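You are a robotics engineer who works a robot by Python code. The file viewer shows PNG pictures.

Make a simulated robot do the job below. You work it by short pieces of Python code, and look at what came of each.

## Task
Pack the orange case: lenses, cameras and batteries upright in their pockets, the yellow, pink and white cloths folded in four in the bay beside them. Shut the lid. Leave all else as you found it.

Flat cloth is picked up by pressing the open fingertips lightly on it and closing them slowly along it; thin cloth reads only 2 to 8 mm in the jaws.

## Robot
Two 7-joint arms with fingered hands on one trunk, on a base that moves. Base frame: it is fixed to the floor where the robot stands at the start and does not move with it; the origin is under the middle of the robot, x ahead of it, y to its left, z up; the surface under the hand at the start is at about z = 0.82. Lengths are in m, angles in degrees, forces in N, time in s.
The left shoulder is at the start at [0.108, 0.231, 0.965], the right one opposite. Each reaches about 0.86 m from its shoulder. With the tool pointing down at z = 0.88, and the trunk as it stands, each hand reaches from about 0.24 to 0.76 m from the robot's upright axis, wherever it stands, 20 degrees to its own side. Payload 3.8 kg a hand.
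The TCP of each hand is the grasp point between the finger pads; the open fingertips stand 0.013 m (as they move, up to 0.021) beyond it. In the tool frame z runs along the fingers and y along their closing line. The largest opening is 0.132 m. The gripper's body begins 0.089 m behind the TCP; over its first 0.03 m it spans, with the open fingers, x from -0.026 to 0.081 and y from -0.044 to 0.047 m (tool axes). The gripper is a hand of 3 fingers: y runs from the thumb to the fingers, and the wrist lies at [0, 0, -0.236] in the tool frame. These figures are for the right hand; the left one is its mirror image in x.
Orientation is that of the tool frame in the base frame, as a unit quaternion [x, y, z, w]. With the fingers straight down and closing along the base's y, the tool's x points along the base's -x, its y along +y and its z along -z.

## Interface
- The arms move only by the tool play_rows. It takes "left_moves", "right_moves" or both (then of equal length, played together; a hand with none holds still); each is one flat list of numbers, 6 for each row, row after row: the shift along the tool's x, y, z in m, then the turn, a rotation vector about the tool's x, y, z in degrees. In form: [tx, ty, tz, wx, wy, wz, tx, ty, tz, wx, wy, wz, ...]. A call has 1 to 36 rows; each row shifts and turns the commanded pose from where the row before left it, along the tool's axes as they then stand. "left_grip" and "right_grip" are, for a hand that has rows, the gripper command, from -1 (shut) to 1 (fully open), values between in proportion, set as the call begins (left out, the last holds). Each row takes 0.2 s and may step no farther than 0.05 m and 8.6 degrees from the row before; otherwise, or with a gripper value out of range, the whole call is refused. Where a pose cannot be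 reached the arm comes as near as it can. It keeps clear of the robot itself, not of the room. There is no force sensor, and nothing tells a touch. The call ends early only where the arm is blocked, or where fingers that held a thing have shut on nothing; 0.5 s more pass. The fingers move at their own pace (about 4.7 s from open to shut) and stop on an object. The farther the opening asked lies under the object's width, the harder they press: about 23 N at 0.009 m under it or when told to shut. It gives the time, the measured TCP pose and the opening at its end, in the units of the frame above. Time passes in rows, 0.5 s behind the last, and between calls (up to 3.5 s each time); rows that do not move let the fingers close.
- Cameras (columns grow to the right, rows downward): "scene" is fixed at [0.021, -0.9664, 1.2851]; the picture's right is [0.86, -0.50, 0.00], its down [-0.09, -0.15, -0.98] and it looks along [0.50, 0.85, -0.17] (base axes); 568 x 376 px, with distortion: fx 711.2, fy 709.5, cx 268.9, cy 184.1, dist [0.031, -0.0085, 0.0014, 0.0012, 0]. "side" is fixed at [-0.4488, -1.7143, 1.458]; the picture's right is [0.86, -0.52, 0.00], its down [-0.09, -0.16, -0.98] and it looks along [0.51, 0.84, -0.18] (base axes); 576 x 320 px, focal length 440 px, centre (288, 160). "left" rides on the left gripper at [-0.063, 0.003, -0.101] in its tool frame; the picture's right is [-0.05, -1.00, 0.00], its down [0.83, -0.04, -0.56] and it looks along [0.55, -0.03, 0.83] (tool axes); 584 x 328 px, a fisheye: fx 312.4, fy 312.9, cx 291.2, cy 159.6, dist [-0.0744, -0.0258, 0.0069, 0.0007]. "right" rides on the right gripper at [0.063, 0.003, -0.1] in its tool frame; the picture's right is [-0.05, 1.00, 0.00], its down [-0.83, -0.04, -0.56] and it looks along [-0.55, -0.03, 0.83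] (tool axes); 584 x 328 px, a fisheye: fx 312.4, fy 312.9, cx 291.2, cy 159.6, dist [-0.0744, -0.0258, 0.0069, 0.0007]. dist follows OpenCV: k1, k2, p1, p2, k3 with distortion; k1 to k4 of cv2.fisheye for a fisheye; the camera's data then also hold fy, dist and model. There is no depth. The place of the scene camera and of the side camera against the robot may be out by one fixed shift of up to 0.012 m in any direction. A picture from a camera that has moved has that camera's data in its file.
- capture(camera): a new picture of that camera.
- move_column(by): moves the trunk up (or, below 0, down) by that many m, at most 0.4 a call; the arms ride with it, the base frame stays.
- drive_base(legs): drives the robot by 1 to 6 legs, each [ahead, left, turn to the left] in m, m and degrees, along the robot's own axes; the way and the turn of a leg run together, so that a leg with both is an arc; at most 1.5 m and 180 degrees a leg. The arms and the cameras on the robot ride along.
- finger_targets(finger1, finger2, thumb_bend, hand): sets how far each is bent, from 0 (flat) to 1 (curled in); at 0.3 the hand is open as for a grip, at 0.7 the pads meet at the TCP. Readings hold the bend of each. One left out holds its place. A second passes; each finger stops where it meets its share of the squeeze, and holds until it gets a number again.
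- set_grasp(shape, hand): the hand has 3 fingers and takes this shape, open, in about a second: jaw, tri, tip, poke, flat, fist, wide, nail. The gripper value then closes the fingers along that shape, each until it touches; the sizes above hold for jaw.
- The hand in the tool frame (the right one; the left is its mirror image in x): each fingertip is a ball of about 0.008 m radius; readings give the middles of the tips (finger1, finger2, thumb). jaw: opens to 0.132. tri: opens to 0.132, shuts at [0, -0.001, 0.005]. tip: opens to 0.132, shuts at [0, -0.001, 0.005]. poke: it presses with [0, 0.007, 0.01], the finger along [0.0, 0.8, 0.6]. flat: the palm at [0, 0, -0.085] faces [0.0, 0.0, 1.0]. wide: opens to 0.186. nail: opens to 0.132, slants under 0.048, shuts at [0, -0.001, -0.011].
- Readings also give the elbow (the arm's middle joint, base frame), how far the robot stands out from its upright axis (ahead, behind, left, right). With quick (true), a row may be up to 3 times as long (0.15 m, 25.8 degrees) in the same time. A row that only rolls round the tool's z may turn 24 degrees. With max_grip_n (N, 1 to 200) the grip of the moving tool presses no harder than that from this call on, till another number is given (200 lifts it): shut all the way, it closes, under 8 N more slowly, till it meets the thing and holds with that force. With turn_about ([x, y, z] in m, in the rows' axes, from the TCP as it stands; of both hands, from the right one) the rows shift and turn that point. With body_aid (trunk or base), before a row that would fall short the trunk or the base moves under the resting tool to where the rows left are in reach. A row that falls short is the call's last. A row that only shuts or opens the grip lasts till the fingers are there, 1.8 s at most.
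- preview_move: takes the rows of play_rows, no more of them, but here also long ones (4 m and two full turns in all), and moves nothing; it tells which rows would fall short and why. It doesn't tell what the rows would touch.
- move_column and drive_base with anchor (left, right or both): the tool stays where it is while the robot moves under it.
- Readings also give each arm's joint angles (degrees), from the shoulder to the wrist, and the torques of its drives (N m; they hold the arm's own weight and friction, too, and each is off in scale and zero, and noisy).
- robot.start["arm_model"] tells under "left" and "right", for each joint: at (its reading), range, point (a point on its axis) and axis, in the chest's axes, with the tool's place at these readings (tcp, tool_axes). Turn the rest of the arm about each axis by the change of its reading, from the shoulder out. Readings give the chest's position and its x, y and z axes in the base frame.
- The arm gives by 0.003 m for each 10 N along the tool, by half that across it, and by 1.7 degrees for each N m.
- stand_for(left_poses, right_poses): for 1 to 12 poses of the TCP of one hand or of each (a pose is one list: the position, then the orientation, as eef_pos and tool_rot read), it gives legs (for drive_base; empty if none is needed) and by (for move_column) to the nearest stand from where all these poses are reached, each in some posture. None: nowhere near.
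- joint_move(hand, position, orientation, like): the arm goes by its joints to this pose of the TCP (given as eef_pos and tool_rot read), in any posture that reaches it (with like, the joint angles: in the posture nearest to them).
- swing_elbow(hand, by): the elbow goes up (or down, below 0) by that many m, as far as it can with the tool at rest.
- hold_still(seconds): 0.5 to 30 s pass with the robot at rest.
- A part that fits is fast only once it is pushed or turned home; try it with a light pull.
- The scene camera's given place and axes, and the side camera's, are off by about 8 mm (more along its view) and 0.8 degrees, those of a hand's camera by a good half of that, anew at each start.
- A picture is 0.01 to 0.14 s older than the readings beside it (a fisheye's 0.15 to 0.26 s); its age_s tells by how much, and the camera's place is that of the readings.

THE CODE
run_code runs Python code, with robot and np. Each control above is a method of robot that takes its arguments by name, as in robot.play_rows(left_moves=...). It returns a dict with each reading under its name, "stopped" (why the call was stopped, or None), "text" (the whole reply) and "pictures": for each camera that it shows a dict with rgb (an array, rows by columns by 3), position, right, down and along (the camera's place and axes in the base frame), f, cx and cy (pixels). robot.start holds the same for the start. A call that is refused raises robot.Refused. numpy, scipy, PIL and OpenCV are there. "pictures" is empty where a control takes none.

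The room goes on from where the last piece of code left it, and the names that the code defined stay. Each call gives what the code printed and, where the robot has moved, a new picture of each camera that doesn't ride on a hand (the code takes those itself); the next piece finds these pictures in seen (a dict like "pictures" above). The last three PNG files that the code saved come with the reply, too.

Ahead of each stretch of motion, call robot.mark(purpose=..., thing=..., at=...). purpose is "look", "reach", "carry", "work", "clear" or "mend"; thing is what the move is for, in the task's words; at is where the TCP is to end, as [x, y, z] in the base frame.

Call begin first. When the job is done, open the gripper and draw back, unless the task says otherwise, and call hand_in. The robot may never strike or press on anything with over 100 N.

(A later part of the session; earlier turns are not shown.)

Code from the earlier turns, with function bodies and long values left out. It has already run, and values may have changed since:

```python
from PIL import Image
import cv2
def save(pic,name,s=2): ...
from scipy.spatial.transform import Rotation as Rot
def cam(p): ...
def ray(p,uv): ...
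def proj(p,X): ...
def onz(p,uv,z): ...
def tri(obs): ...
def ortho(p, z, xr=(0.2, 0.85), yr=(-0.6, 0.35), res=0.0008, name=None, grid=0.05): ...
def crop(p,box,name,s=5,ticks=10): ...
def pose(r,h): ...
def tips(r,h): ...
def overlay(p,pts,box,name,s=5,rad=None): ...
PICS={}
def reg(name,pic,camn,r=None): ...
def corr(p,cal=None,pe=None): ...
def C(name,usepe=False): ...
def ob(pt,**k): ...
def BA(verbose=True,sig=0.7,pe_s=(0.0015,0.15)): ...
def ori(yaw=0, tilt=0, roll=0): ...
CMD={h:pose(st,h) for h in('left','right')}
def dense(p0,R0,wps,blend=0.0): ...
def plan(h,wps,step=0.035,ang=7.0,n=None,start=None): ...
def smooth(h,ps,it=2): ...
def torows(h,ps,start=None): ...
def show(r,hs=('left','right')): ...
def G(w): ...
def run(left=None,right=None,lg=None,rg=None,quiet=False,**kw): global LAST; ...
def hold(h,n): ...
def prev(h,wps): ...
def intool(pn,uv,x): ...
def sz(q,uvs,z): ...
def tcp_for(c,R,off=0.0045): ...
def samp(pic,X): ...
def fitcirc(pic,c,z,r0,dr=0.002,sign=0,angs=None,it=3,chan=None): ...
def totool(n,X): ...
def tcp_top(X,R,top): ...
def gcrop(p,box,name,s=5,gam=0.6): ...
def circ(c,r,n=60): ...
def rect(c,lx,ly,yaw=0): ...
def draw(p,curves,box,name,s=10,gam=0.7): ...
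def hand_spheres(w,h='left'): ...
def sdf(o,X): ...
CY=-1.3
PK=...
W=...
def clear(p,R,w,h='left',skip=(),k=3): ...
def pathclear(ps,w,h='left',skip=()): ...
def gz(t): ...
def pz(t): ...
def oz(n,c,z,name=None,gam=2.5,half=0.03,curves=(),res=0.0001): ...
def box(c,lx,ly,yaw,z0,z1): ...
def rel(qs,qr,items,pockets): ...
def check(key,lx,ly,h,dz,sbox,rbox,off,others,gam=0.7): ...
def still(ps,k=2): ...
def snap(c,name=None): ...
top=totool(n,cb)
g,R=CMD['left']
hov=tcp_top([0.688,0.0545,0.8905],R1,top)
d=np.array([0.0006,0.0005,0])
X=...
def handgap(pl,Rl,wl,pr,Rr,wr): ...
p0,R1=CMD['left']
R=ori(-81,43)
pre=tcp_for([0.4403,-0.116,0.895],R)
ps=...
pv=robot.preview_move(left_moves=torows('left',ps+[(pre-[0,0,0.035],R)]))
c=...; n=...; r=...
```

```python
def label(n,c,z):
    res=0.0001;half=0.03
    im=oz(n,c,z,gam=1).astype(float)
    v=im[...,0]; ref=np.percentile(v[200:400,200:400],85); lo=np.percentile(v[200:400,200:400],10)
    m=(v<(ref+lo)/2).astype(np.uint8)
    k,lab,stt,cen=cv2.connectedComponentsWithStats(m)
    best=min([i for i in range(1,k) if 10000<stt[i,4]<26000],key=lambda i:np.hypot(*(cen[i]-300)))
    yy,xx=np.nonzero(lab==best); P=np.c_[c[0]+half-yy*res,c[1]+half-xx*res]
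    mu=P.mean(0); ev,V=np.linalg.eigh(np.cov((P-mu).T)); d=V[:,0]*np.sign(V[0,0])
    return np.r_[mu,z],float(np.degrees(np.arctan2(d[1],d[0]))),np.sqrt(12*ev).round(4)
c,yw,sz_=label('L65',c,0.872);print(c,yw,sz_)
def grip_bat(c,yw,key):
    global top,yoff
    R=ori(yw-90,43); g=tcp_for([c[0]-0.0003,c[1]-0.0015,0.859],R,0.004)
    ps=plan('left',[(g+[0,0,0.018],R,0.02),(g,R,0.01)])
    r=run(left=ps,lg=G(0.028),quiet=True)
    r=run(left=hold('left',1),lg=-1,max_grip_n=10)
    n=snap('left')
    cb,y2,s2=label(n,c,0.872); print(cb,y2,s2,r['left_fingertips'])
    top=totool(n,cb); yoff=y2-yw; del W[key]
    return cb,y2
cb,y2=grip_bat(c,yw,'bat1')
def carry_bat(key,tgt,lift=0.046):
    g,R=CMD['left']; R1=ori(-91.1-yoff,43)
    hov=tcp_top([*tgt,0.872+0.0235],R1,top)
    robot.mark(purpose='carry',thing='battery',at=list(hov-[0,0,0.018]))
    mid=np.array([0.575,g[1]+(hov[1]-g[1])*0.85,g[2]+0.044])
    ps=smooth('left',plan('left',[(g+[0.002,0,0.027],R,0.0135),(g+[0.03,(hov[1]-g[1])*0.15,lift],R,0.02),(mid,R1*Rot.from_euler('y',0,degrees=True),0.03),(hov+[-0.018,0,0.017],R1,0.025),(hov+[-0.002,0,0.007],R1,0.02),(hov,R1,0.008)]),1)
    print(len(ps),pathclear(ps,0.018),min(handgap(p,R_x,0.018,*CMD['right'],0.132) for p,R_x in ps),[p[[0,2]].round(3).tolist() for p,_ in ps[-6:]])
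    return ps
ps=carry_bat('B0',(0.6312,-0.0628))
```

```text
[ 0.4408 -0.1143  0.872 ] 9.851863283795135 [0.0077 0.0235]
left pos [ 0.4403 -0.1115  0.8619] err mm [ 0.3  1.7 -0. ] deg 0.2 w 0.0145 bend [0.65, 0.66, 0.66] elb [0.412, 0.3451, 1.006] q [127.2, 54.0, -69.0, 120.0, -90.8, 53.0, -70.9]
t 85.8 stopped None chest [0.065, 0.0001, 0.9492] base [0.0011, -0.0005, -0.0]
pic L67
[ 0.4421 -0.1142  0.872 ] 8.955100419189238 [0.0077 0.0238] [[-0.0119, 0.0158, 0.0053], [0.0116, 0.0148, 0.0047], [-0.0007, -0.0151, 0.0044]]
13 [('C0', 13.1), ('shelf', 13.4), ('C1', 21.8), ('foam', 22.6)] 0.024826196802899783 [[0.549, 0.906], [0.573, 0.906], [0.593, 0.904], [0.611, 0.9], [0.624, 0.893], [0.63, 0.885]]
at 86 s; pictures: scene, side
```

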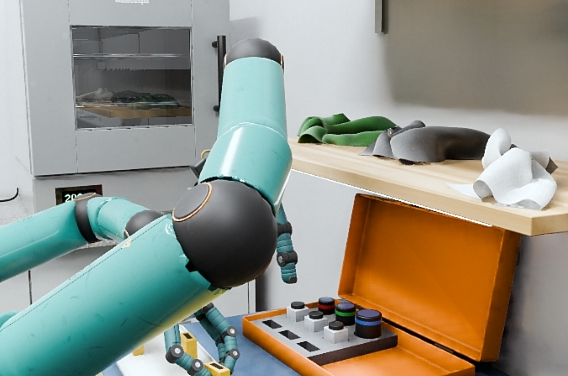

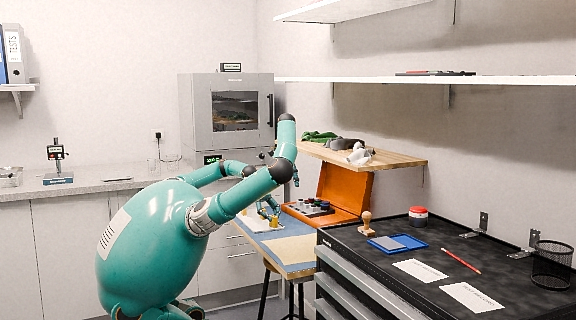

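```python
r=run(left=still(ps))
n,X=check('B0',0.018,0.04,0.05,0.005,(280,295,335,355),(385,160,445,220),[-0.001,0.002,-0.003],['C0','B1','B2'])
print('label',label(n,X,X[2]))
```

```text
left pos [ 0.6305 -0.0581  0.8859] err mm [0.6 1.7 0.5] deg 0.3 w 0.0138 bend [0.65, 0.66, 0.66] elb [0.427, 0.3069, 0.979] q [123.6, 45.7, -60.7, 69.1, -65.6, 72.0, -129.6]
t 89.1 stopped None chest [0.0652, 0.0001, 0.9481] base [0.0011, -0.0005, -0.0]
pic L68
pic S69
pic R70
top by FK [ 0.6318 -0.0612  0.896 ]
label (array([ 0.6315, -0.0607,  0.896 ]), -0.5954506215340705, array([0.0077, 0.0237]))
at 89 s; pictures: scene, side, a.png, b.png
```

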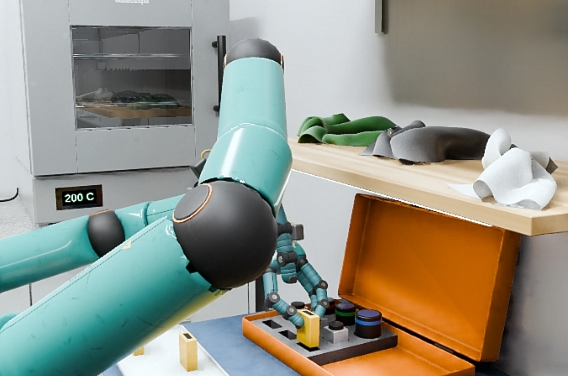

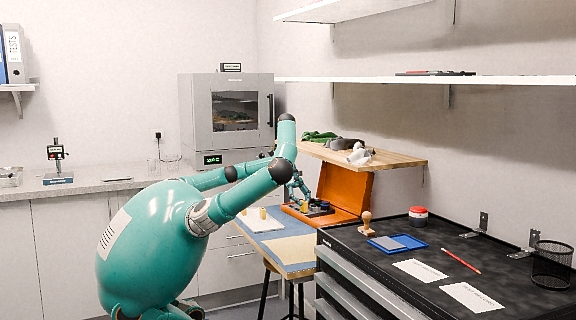

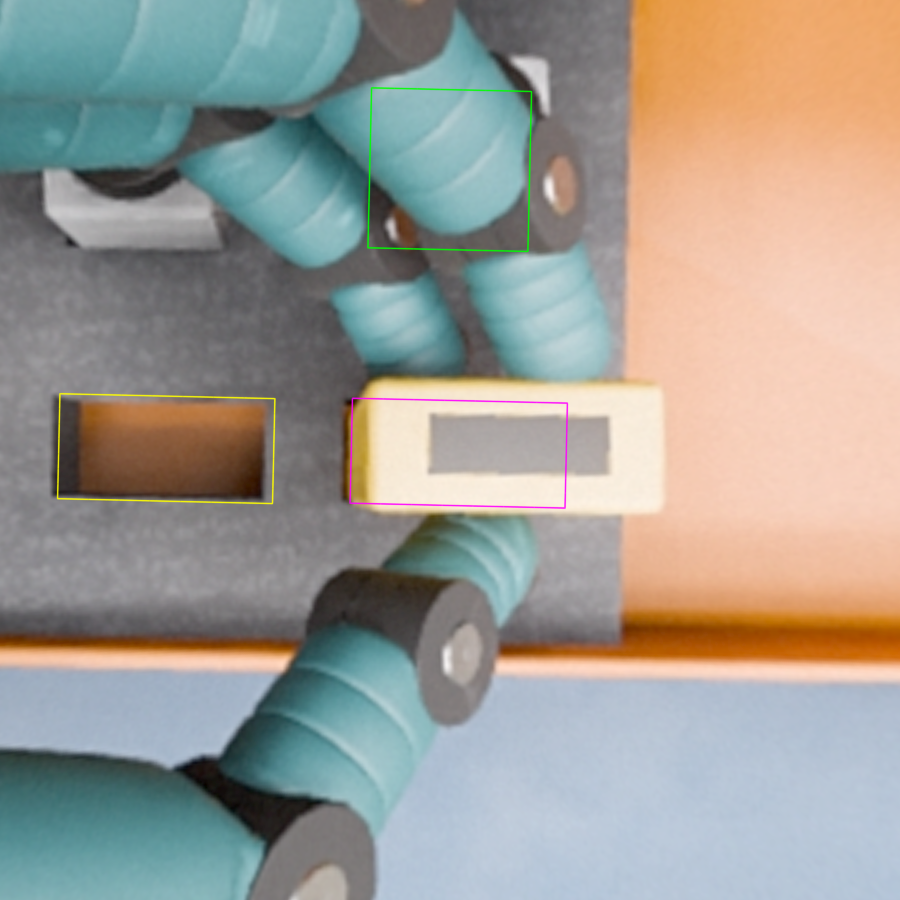

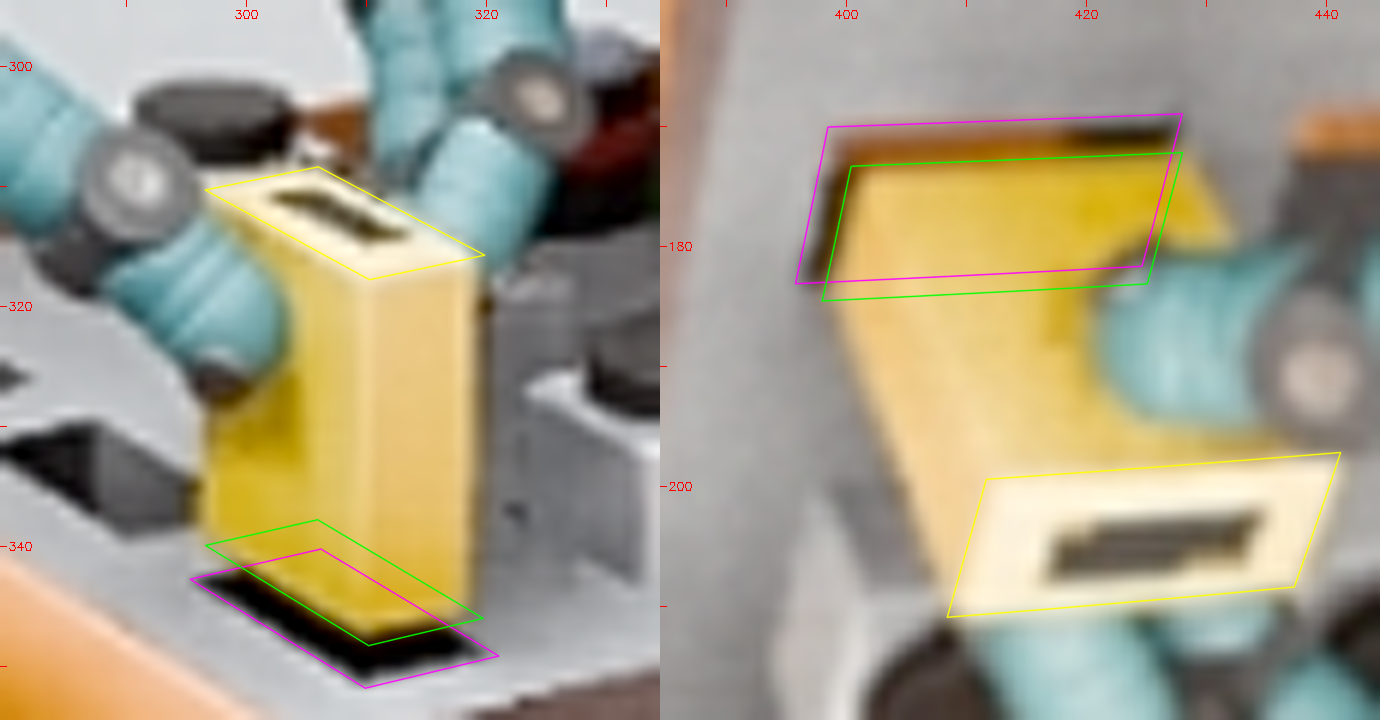

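```python
p0,R1=CMD['left']
d=np.array([-0.0002,-0.0009,0])
r=run(left=plan('left',[(p0+d+[0,0,-0.003],R1,0.004),(p0+d+[0,0,-0.0195],R1,0.0045)]))
n,X=check('B0',0.018,0.04,0.05,-0.014,(280,295,335,355),(385,160,445,220),[-0.001,0.003,-0.003],['C0','B1','B2'])
print('label',label(n,X,X[2]))
```

```text
left pos [ 0.6315 -0.0594  0.8741] err mm [1.8 1.3 8.2] deg 0.8 w 0.014 bend [0.64, 0.66, 0.66] elb [0.4269, 0.3102, 0.971] q [122.1, 45.8, -60.6, 70.2, -66.3, 70.2, -129.9]
t 90.6 stopped None chest [0.0648, 0.0001, 0.9482] base [0.0012, -0.0005, -0.0]
pic L71
pic S72
pic R73
top by FK [ 0.6327 -0.0623  0.8842]
label (array([ 0.6348, -0.0626,  0.8842]), -1.1627641923548884, array([0.0079, 0.0244]))
at 91 s; pictures: scene, side, a.png, b.png
```

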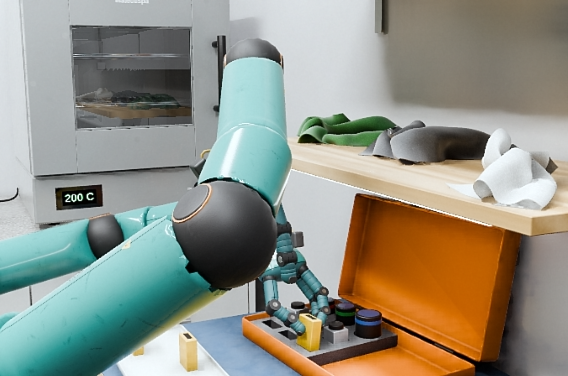

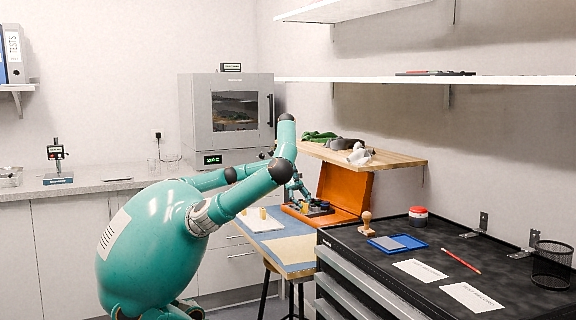

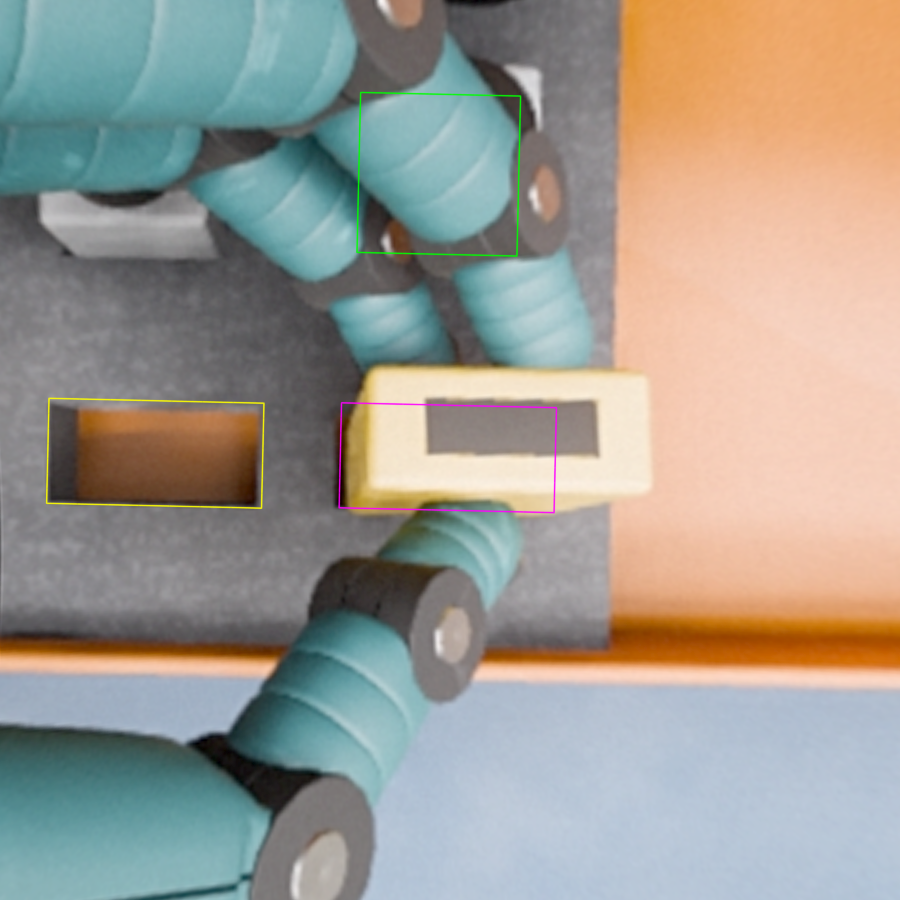

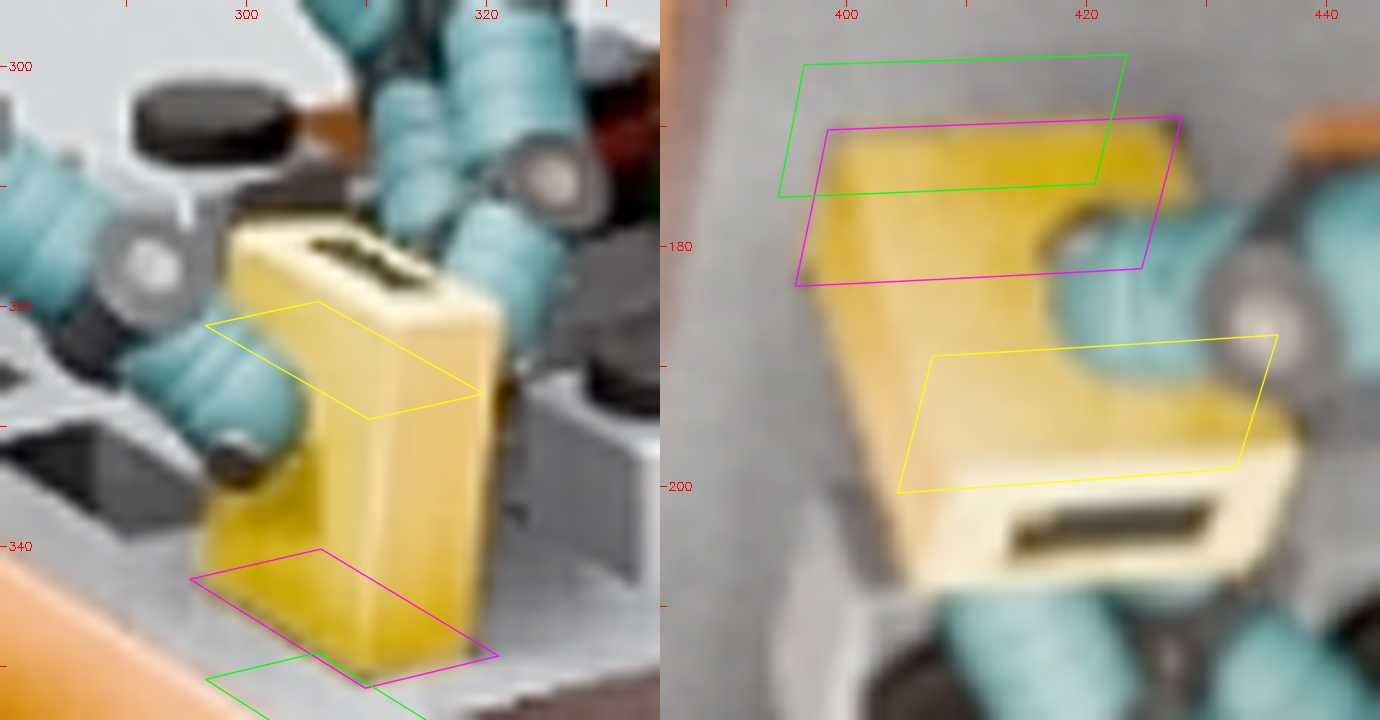

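```python
p1,R1=CMD['left']
robot.mark(purpose='mend',thing='battery',at=list(p1+[0.001,0,0.016]))
r=run(left=still(plan('left',[(p1+[0.001,0,0.016],R1,0.008)])))
print(r['left_fingertips'])
n,X=check('B0',0.018,0.04,0.05,0.003,(280,295,335,355),(385,160,445,220),[-0.001,0.003,-0.003],['C0','B1','B2'])
print('label',label(n,X,X[2]+0.002))
```

```text
left pos [ 0.6313 -0.0588  0.8816] err mm [ 0.6  1.9 -0.3] deg 0.3 w 0.0127 bend [0.65, 0.66, 0.67] elb [0.4269, 0.306, 0.9769] q [123.2, 45.4, -60.5, 69.0, -66.0, 71.8, -129.7]
t 91.7 stopped None chest [0.0652, 0.0001, 0.9481] base [0.0011, -0.0005, -0.0]
[[-0.0122, 0.0166, 0.0055], [0.0116, 0.0148, 0.0047], [0.0006, -0.0152, 0.0039]]
pic L74
pic S75
pic R76
top by FK [ 0.6326 -0.0619  0.8917]
label (array([ 0.6326, -0.0621,  0.8937]), 0.1946745587381101, array([0.0078, 0.0241]))
at 92 s; pictures: scene, side, a.png, b.png
```

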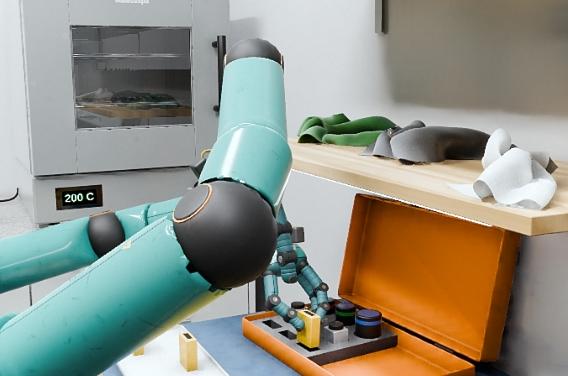

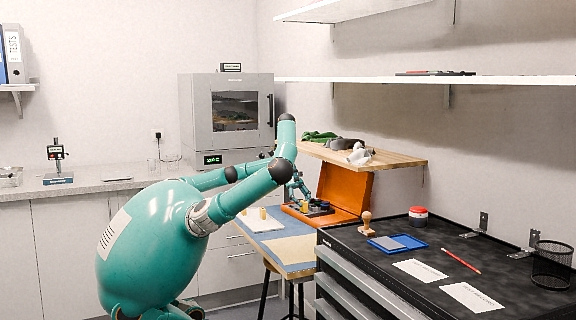

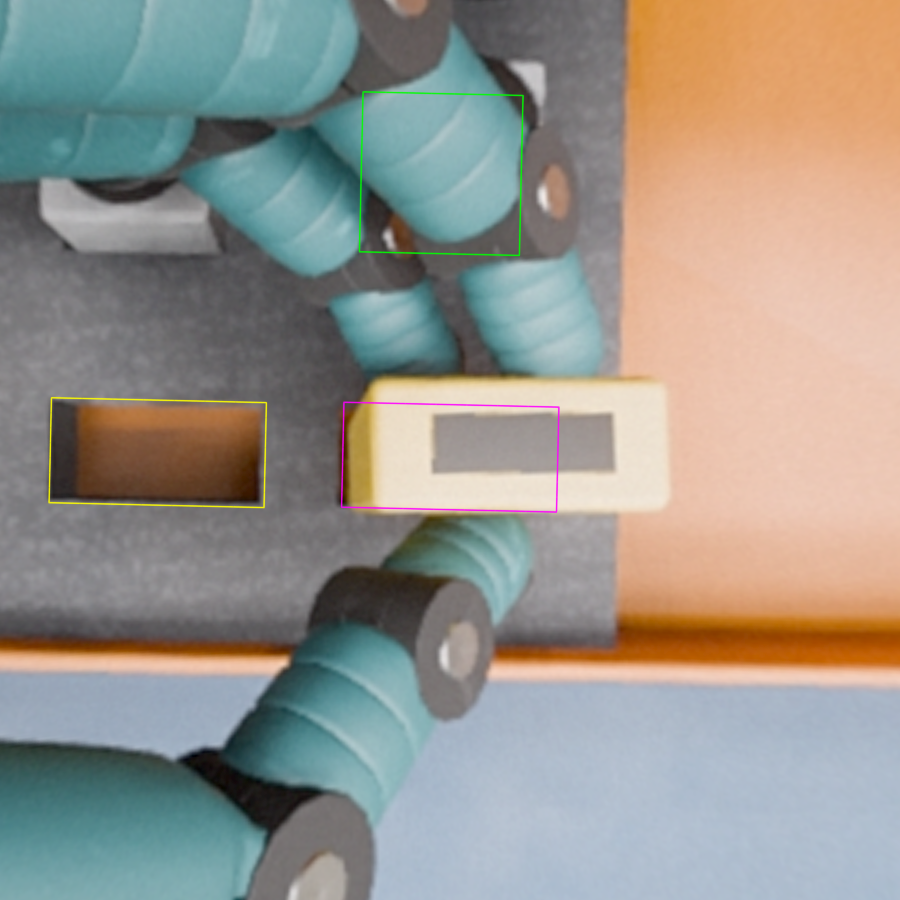

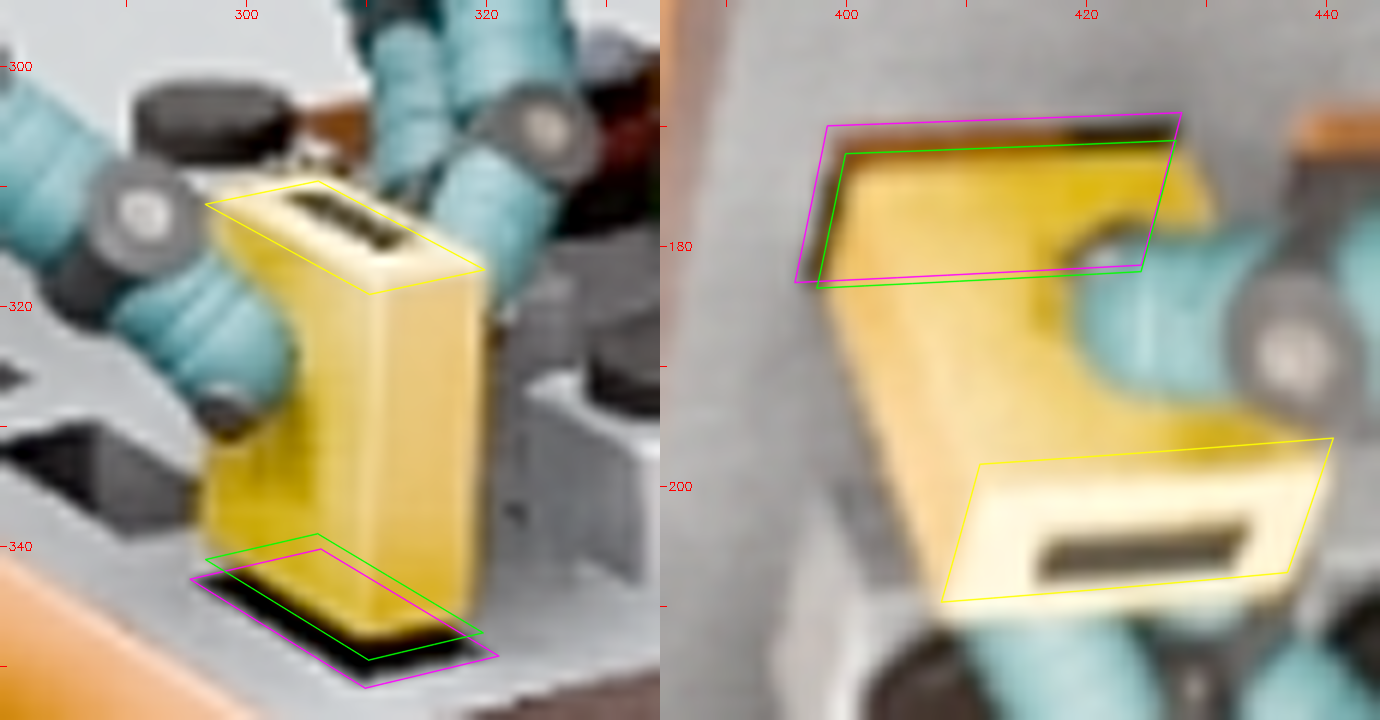

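```python
ims=[]
for n in ('L68','L74'):
    ims.append(oz(n,[0.632,-0.033],0.840,gam=0.6,half=0.02,res=0.00006)[:666,:666])
Image.fromarray(np.hstack(ims)).save('a.png')
ims=[gcrop(PICS[n],(235,160,330,260),None,7,0.6) for n in ('L68','L74')]
Image.fromarray(np.hstack(ims)).save('b.png')
print(C('L68')['position'],C('L74')['position'])
```

```text
[ 0.6288 -0.0333  1.0041] [ 0.6296 -0.0339  1.    ]
at 92 s; pictures: a.png, b.png
```

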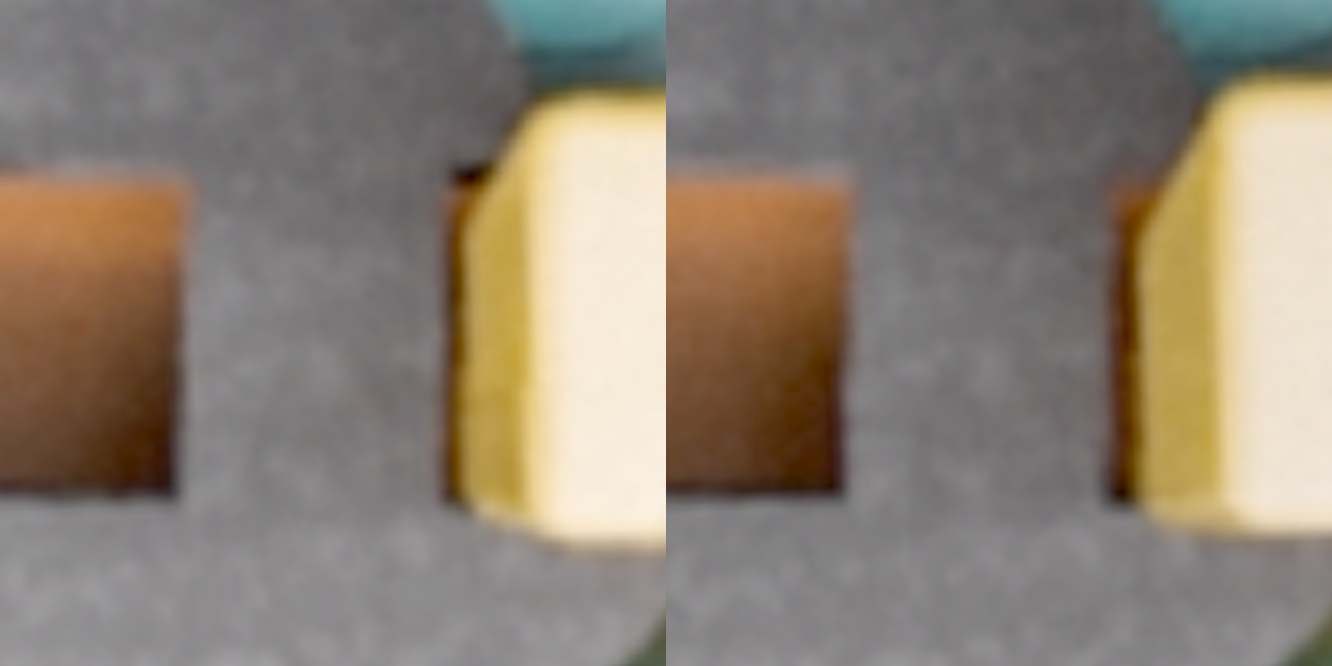

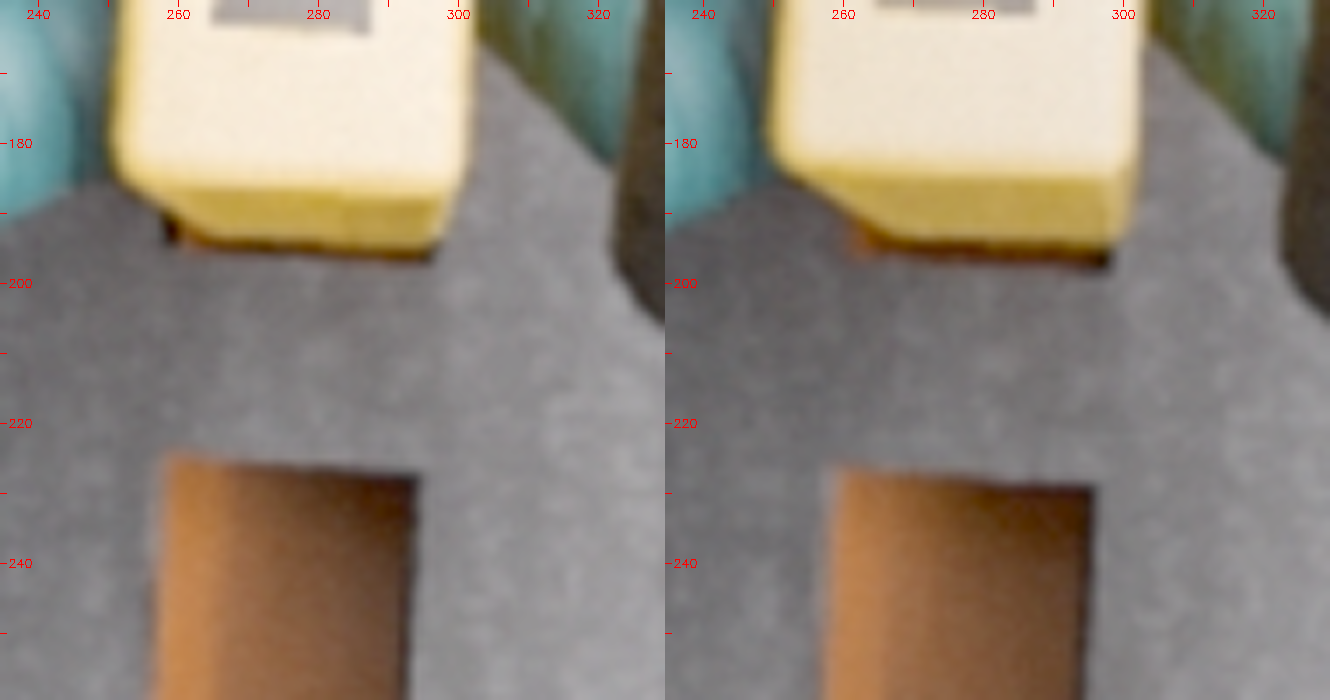

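```python
def turn_about(h,pt,rv,shift=(0,0,0)):
    p,R=CMD[h]; Q=Rot.from_rotvec(np.radians(rv)); pt=np.array(pt)
    return (pt+Q.apply(p-pt)+shift,Q*R)
tgt=turn_about('left',[0.629,-0.0635,0.845],[0,-3.5,-1.2],[0.0025,0.0002,-0.001])
r=run(left=still(plan('left',[tgt],n=2)))
n,X=check('B0',0.018,0.04,0.05,0.004,(280,295,335,355),(385,160,445,220),[-0.001,0.003,-0.003],['C0','B1','B2'])
print('label',label(n,X,X[2]+0.002))
oz(n,[0.632,-0.033],0.840,'c.png',gam=0.6,half=0.02,res=0.00006);
```

```text
left pos [ 0.6316 -0.0595  0.8809] err mm [ 0.6  1.  -0. ] deg 0.1 w 0.0127 bend [0.65, 0.66, 0.67] elb [0.4261, 0.3118, 0.9749] q [122.5, 46.3, -60.3, 71.4, -67.5, 69.9, -131.2]
t 92.6 stopped None chest [0.0653, 0.0001, 0.9481] base [0.0011, -0.0005, -0.0]
pic L77
pic S78
pic R79
top by FK [ 0.6323 -0.0625  0.8911]
label (array([ 0.632 , -0.0628,  0.8931]), -0.9374487176442609, array([0.0079, 0.0241]))
at 93 s; pictures: scene, side, a.png, b.png, c.png
```

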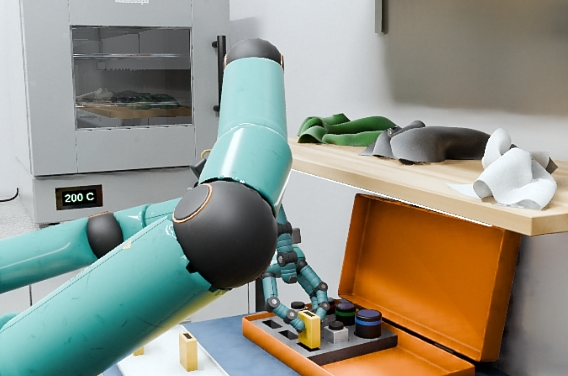

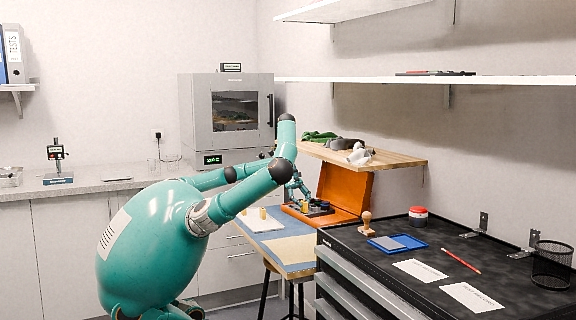

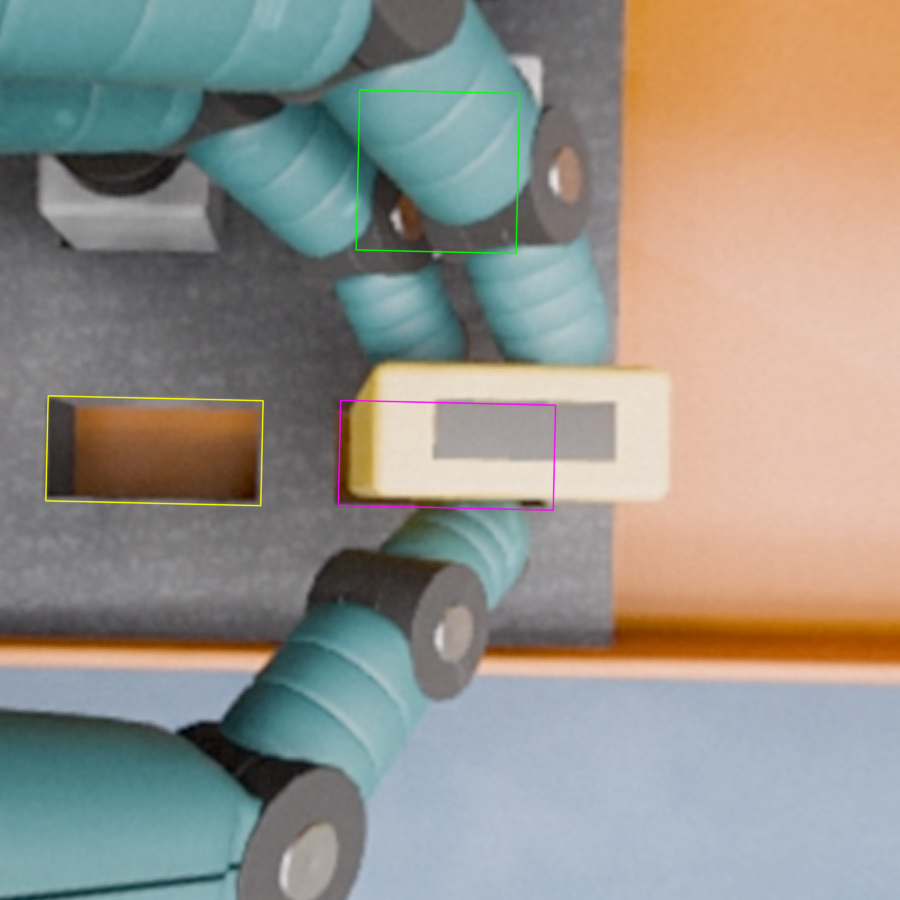

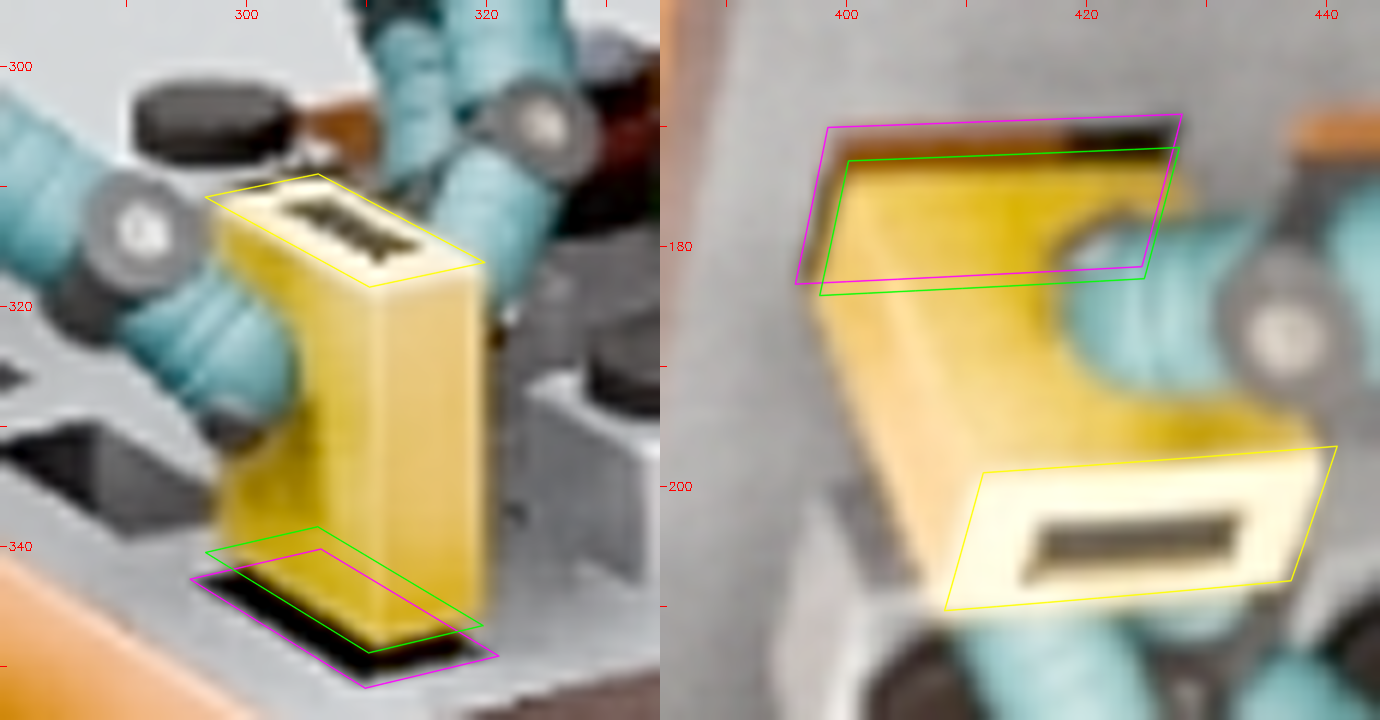

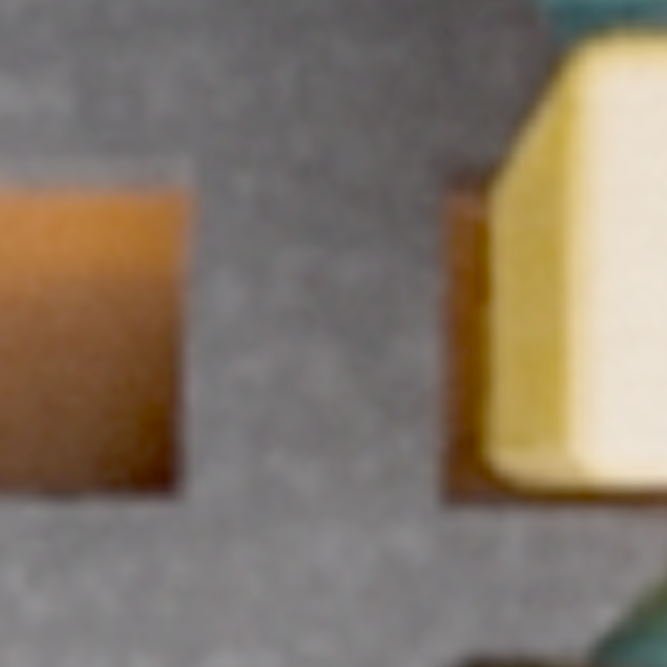

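```python
p0,R1=CMD['left']
d=np.array([0.0001,0.0010,0])
robot.mark(purpose='carry',thing='battery',at=list(p0+d+[0,0,-0.015]))
r=run(left=plan('left',[(p0+d+[0,0,-0.001],R1,0.004),(p0+d+[0,0,-0.015],R1,0.0036)]))
n,X=check('B0',0.018,0.04,0.05,-0.010,(280,295,335,355),(385,160,445,220),[-0.001,0.003,-0.003],['C0','B1','B2'])
print('label',label(n,X,X[2]+0.002))
```

```text
left pos [ 0.632  -0.0579  0.8662] err mm [0.9 1.6 0.3] deg 0.1 w 0.0127 bend [0.65, 0.66, 0.67] elb [0.4261, 0.3152, 0.967] q [121.0, 46.5, -60.4, 72.4, -68.1, 68.8, -131.6]
t 94.0 stopped None chest [0.0652, 0.0001, 0.9481] base [0.0011, -0.0005, -0.0]
pic L80
pic S81
pic R82
top by FK [ 0.6327 -0.0609  0.8764]
label (array([ 0.6322, -0.0613,  0.8784]), -0.9510470345926793, array([0.0078, 0.0241]))
at 94 s; pictures: scene, side, a.png, b.png
```

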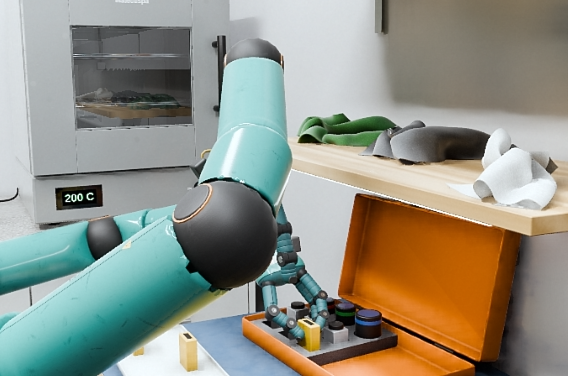

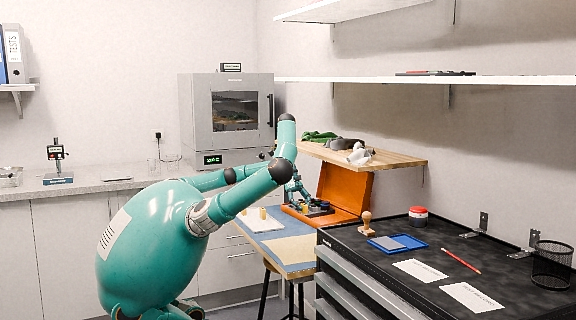

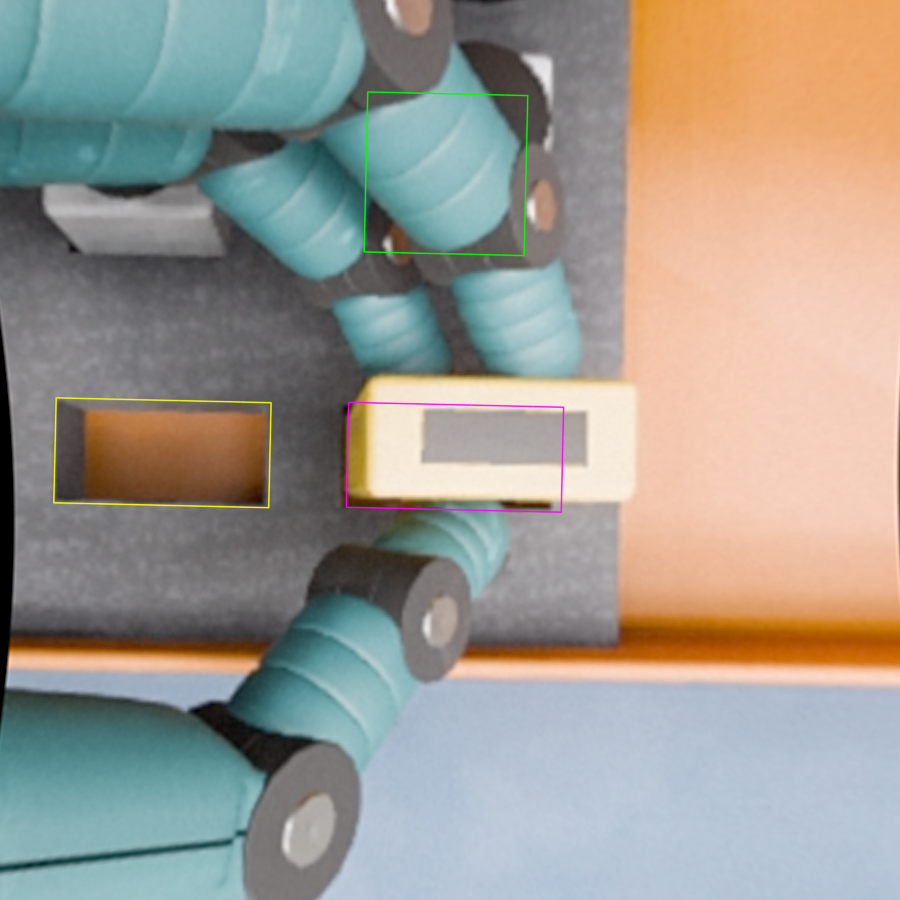

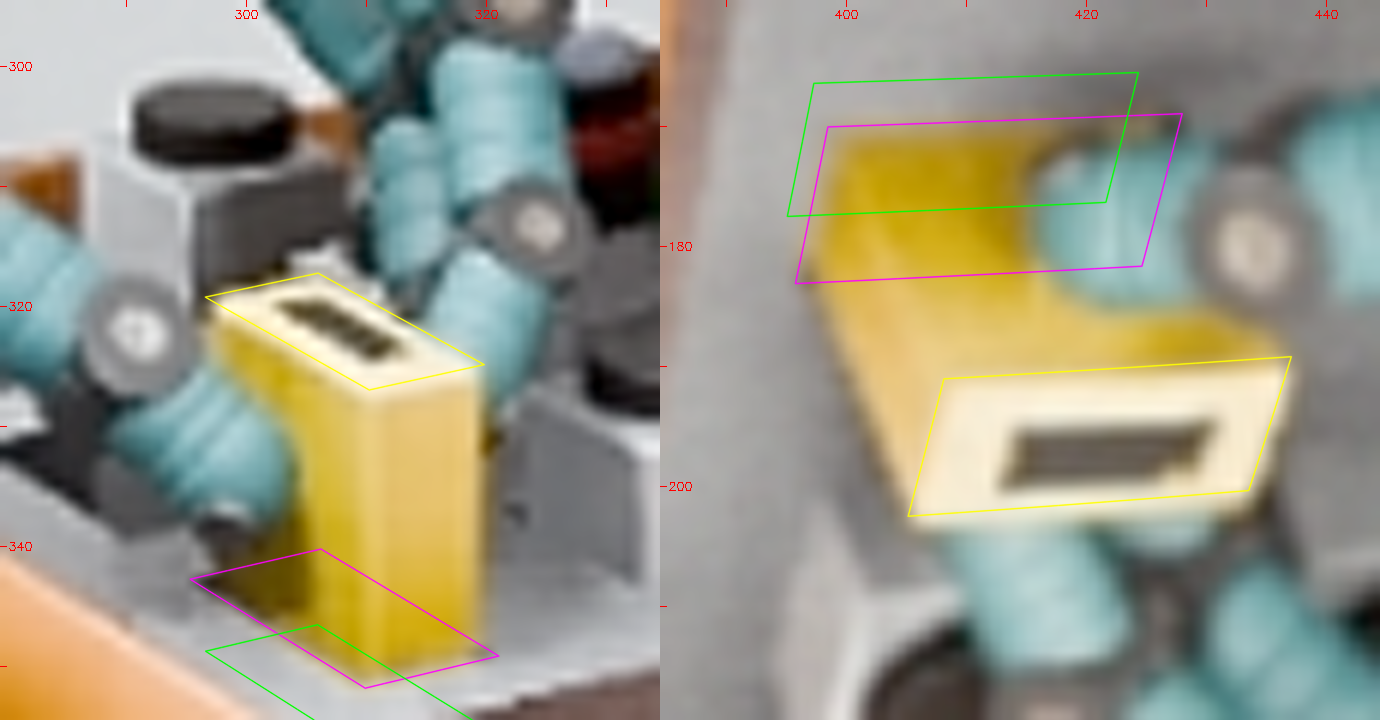

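```python
W['B0']=dict(c=PK['B0'],s=(0.018,0.04),yaw=CY,z=(0.823,0.873))
def release_to(key,c,yw,nextkey):
    p0,R1=CMD['left']
    robot.mark(purpose='clear',thing='battery',at=list(p0+[-0.02,0.01,0.035]))
    r=run(left=still(plan('left',[(p0+[0,0,-0.002],R1)]),1),lg=G(0.026),quiet=True); print(r['left_grip_width'])
    R=ori(yw-90,43); pre=tcp_for([*c,0.895],R)
    ps=smooth('left',plan('left',[(p0+[0,0.01,0.02],R1,0.02),(p0+[-0.025,0.016,0.037],ori(-92,45),0.03),(pre+[0.03,-0.005,0.006],R,0.04),(pre,R,0.025)]),1)
    print(len(ps),pathclear(ps,0.026,skip=[key]),pathclear(ps[2:],0.026))
    robot.mark(purpose='reach',thing='battery',at=list(pre-[0,0,0.036]))
    r=run(left=still(ps))
    n=snap('left');s=snap('scene')
    save(PICS[n],'a.png',2)
    crop(PICS[s],(250,280,400,365),'b.png',8)
    return label(n,np.r_[c,0.872],0.872)
c,yw,s_=release_to('B0',(0.4555,0.013),-6,'bat2');print(c,yw,s_)
```

```text
0.0225
10 [('C0', 6.4), ('bat2', 10.8), ('C1', 12.1), ('foam', 13.4)] [('B0', 2.6), ('bat2', 10.8), ('shelf', 20.4), ('C1', 27.2)]
left pos [0.4561 0.0175 0.8986] err mm [0.3 1.4 0.3] deg 0.3 w 0.0265 bend [0.62, 0.62, 0.62] elb [0.3581, 0.4411, 0.988] q [116.1, 72.0, -53.9, 115.0, -59.7, 65.5, -115.0]
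t 97.4 stopped None chest [0.0653, 0.0001, 0.9486] base [0.0011, -0.0005, -0.0]
pic L83
pic S84
[0.456  0.0132 0.872 ] -6.585085539890331 [0.0077 0.0236]
at 97 s; pictures: scene, side, a.png, b.png
```

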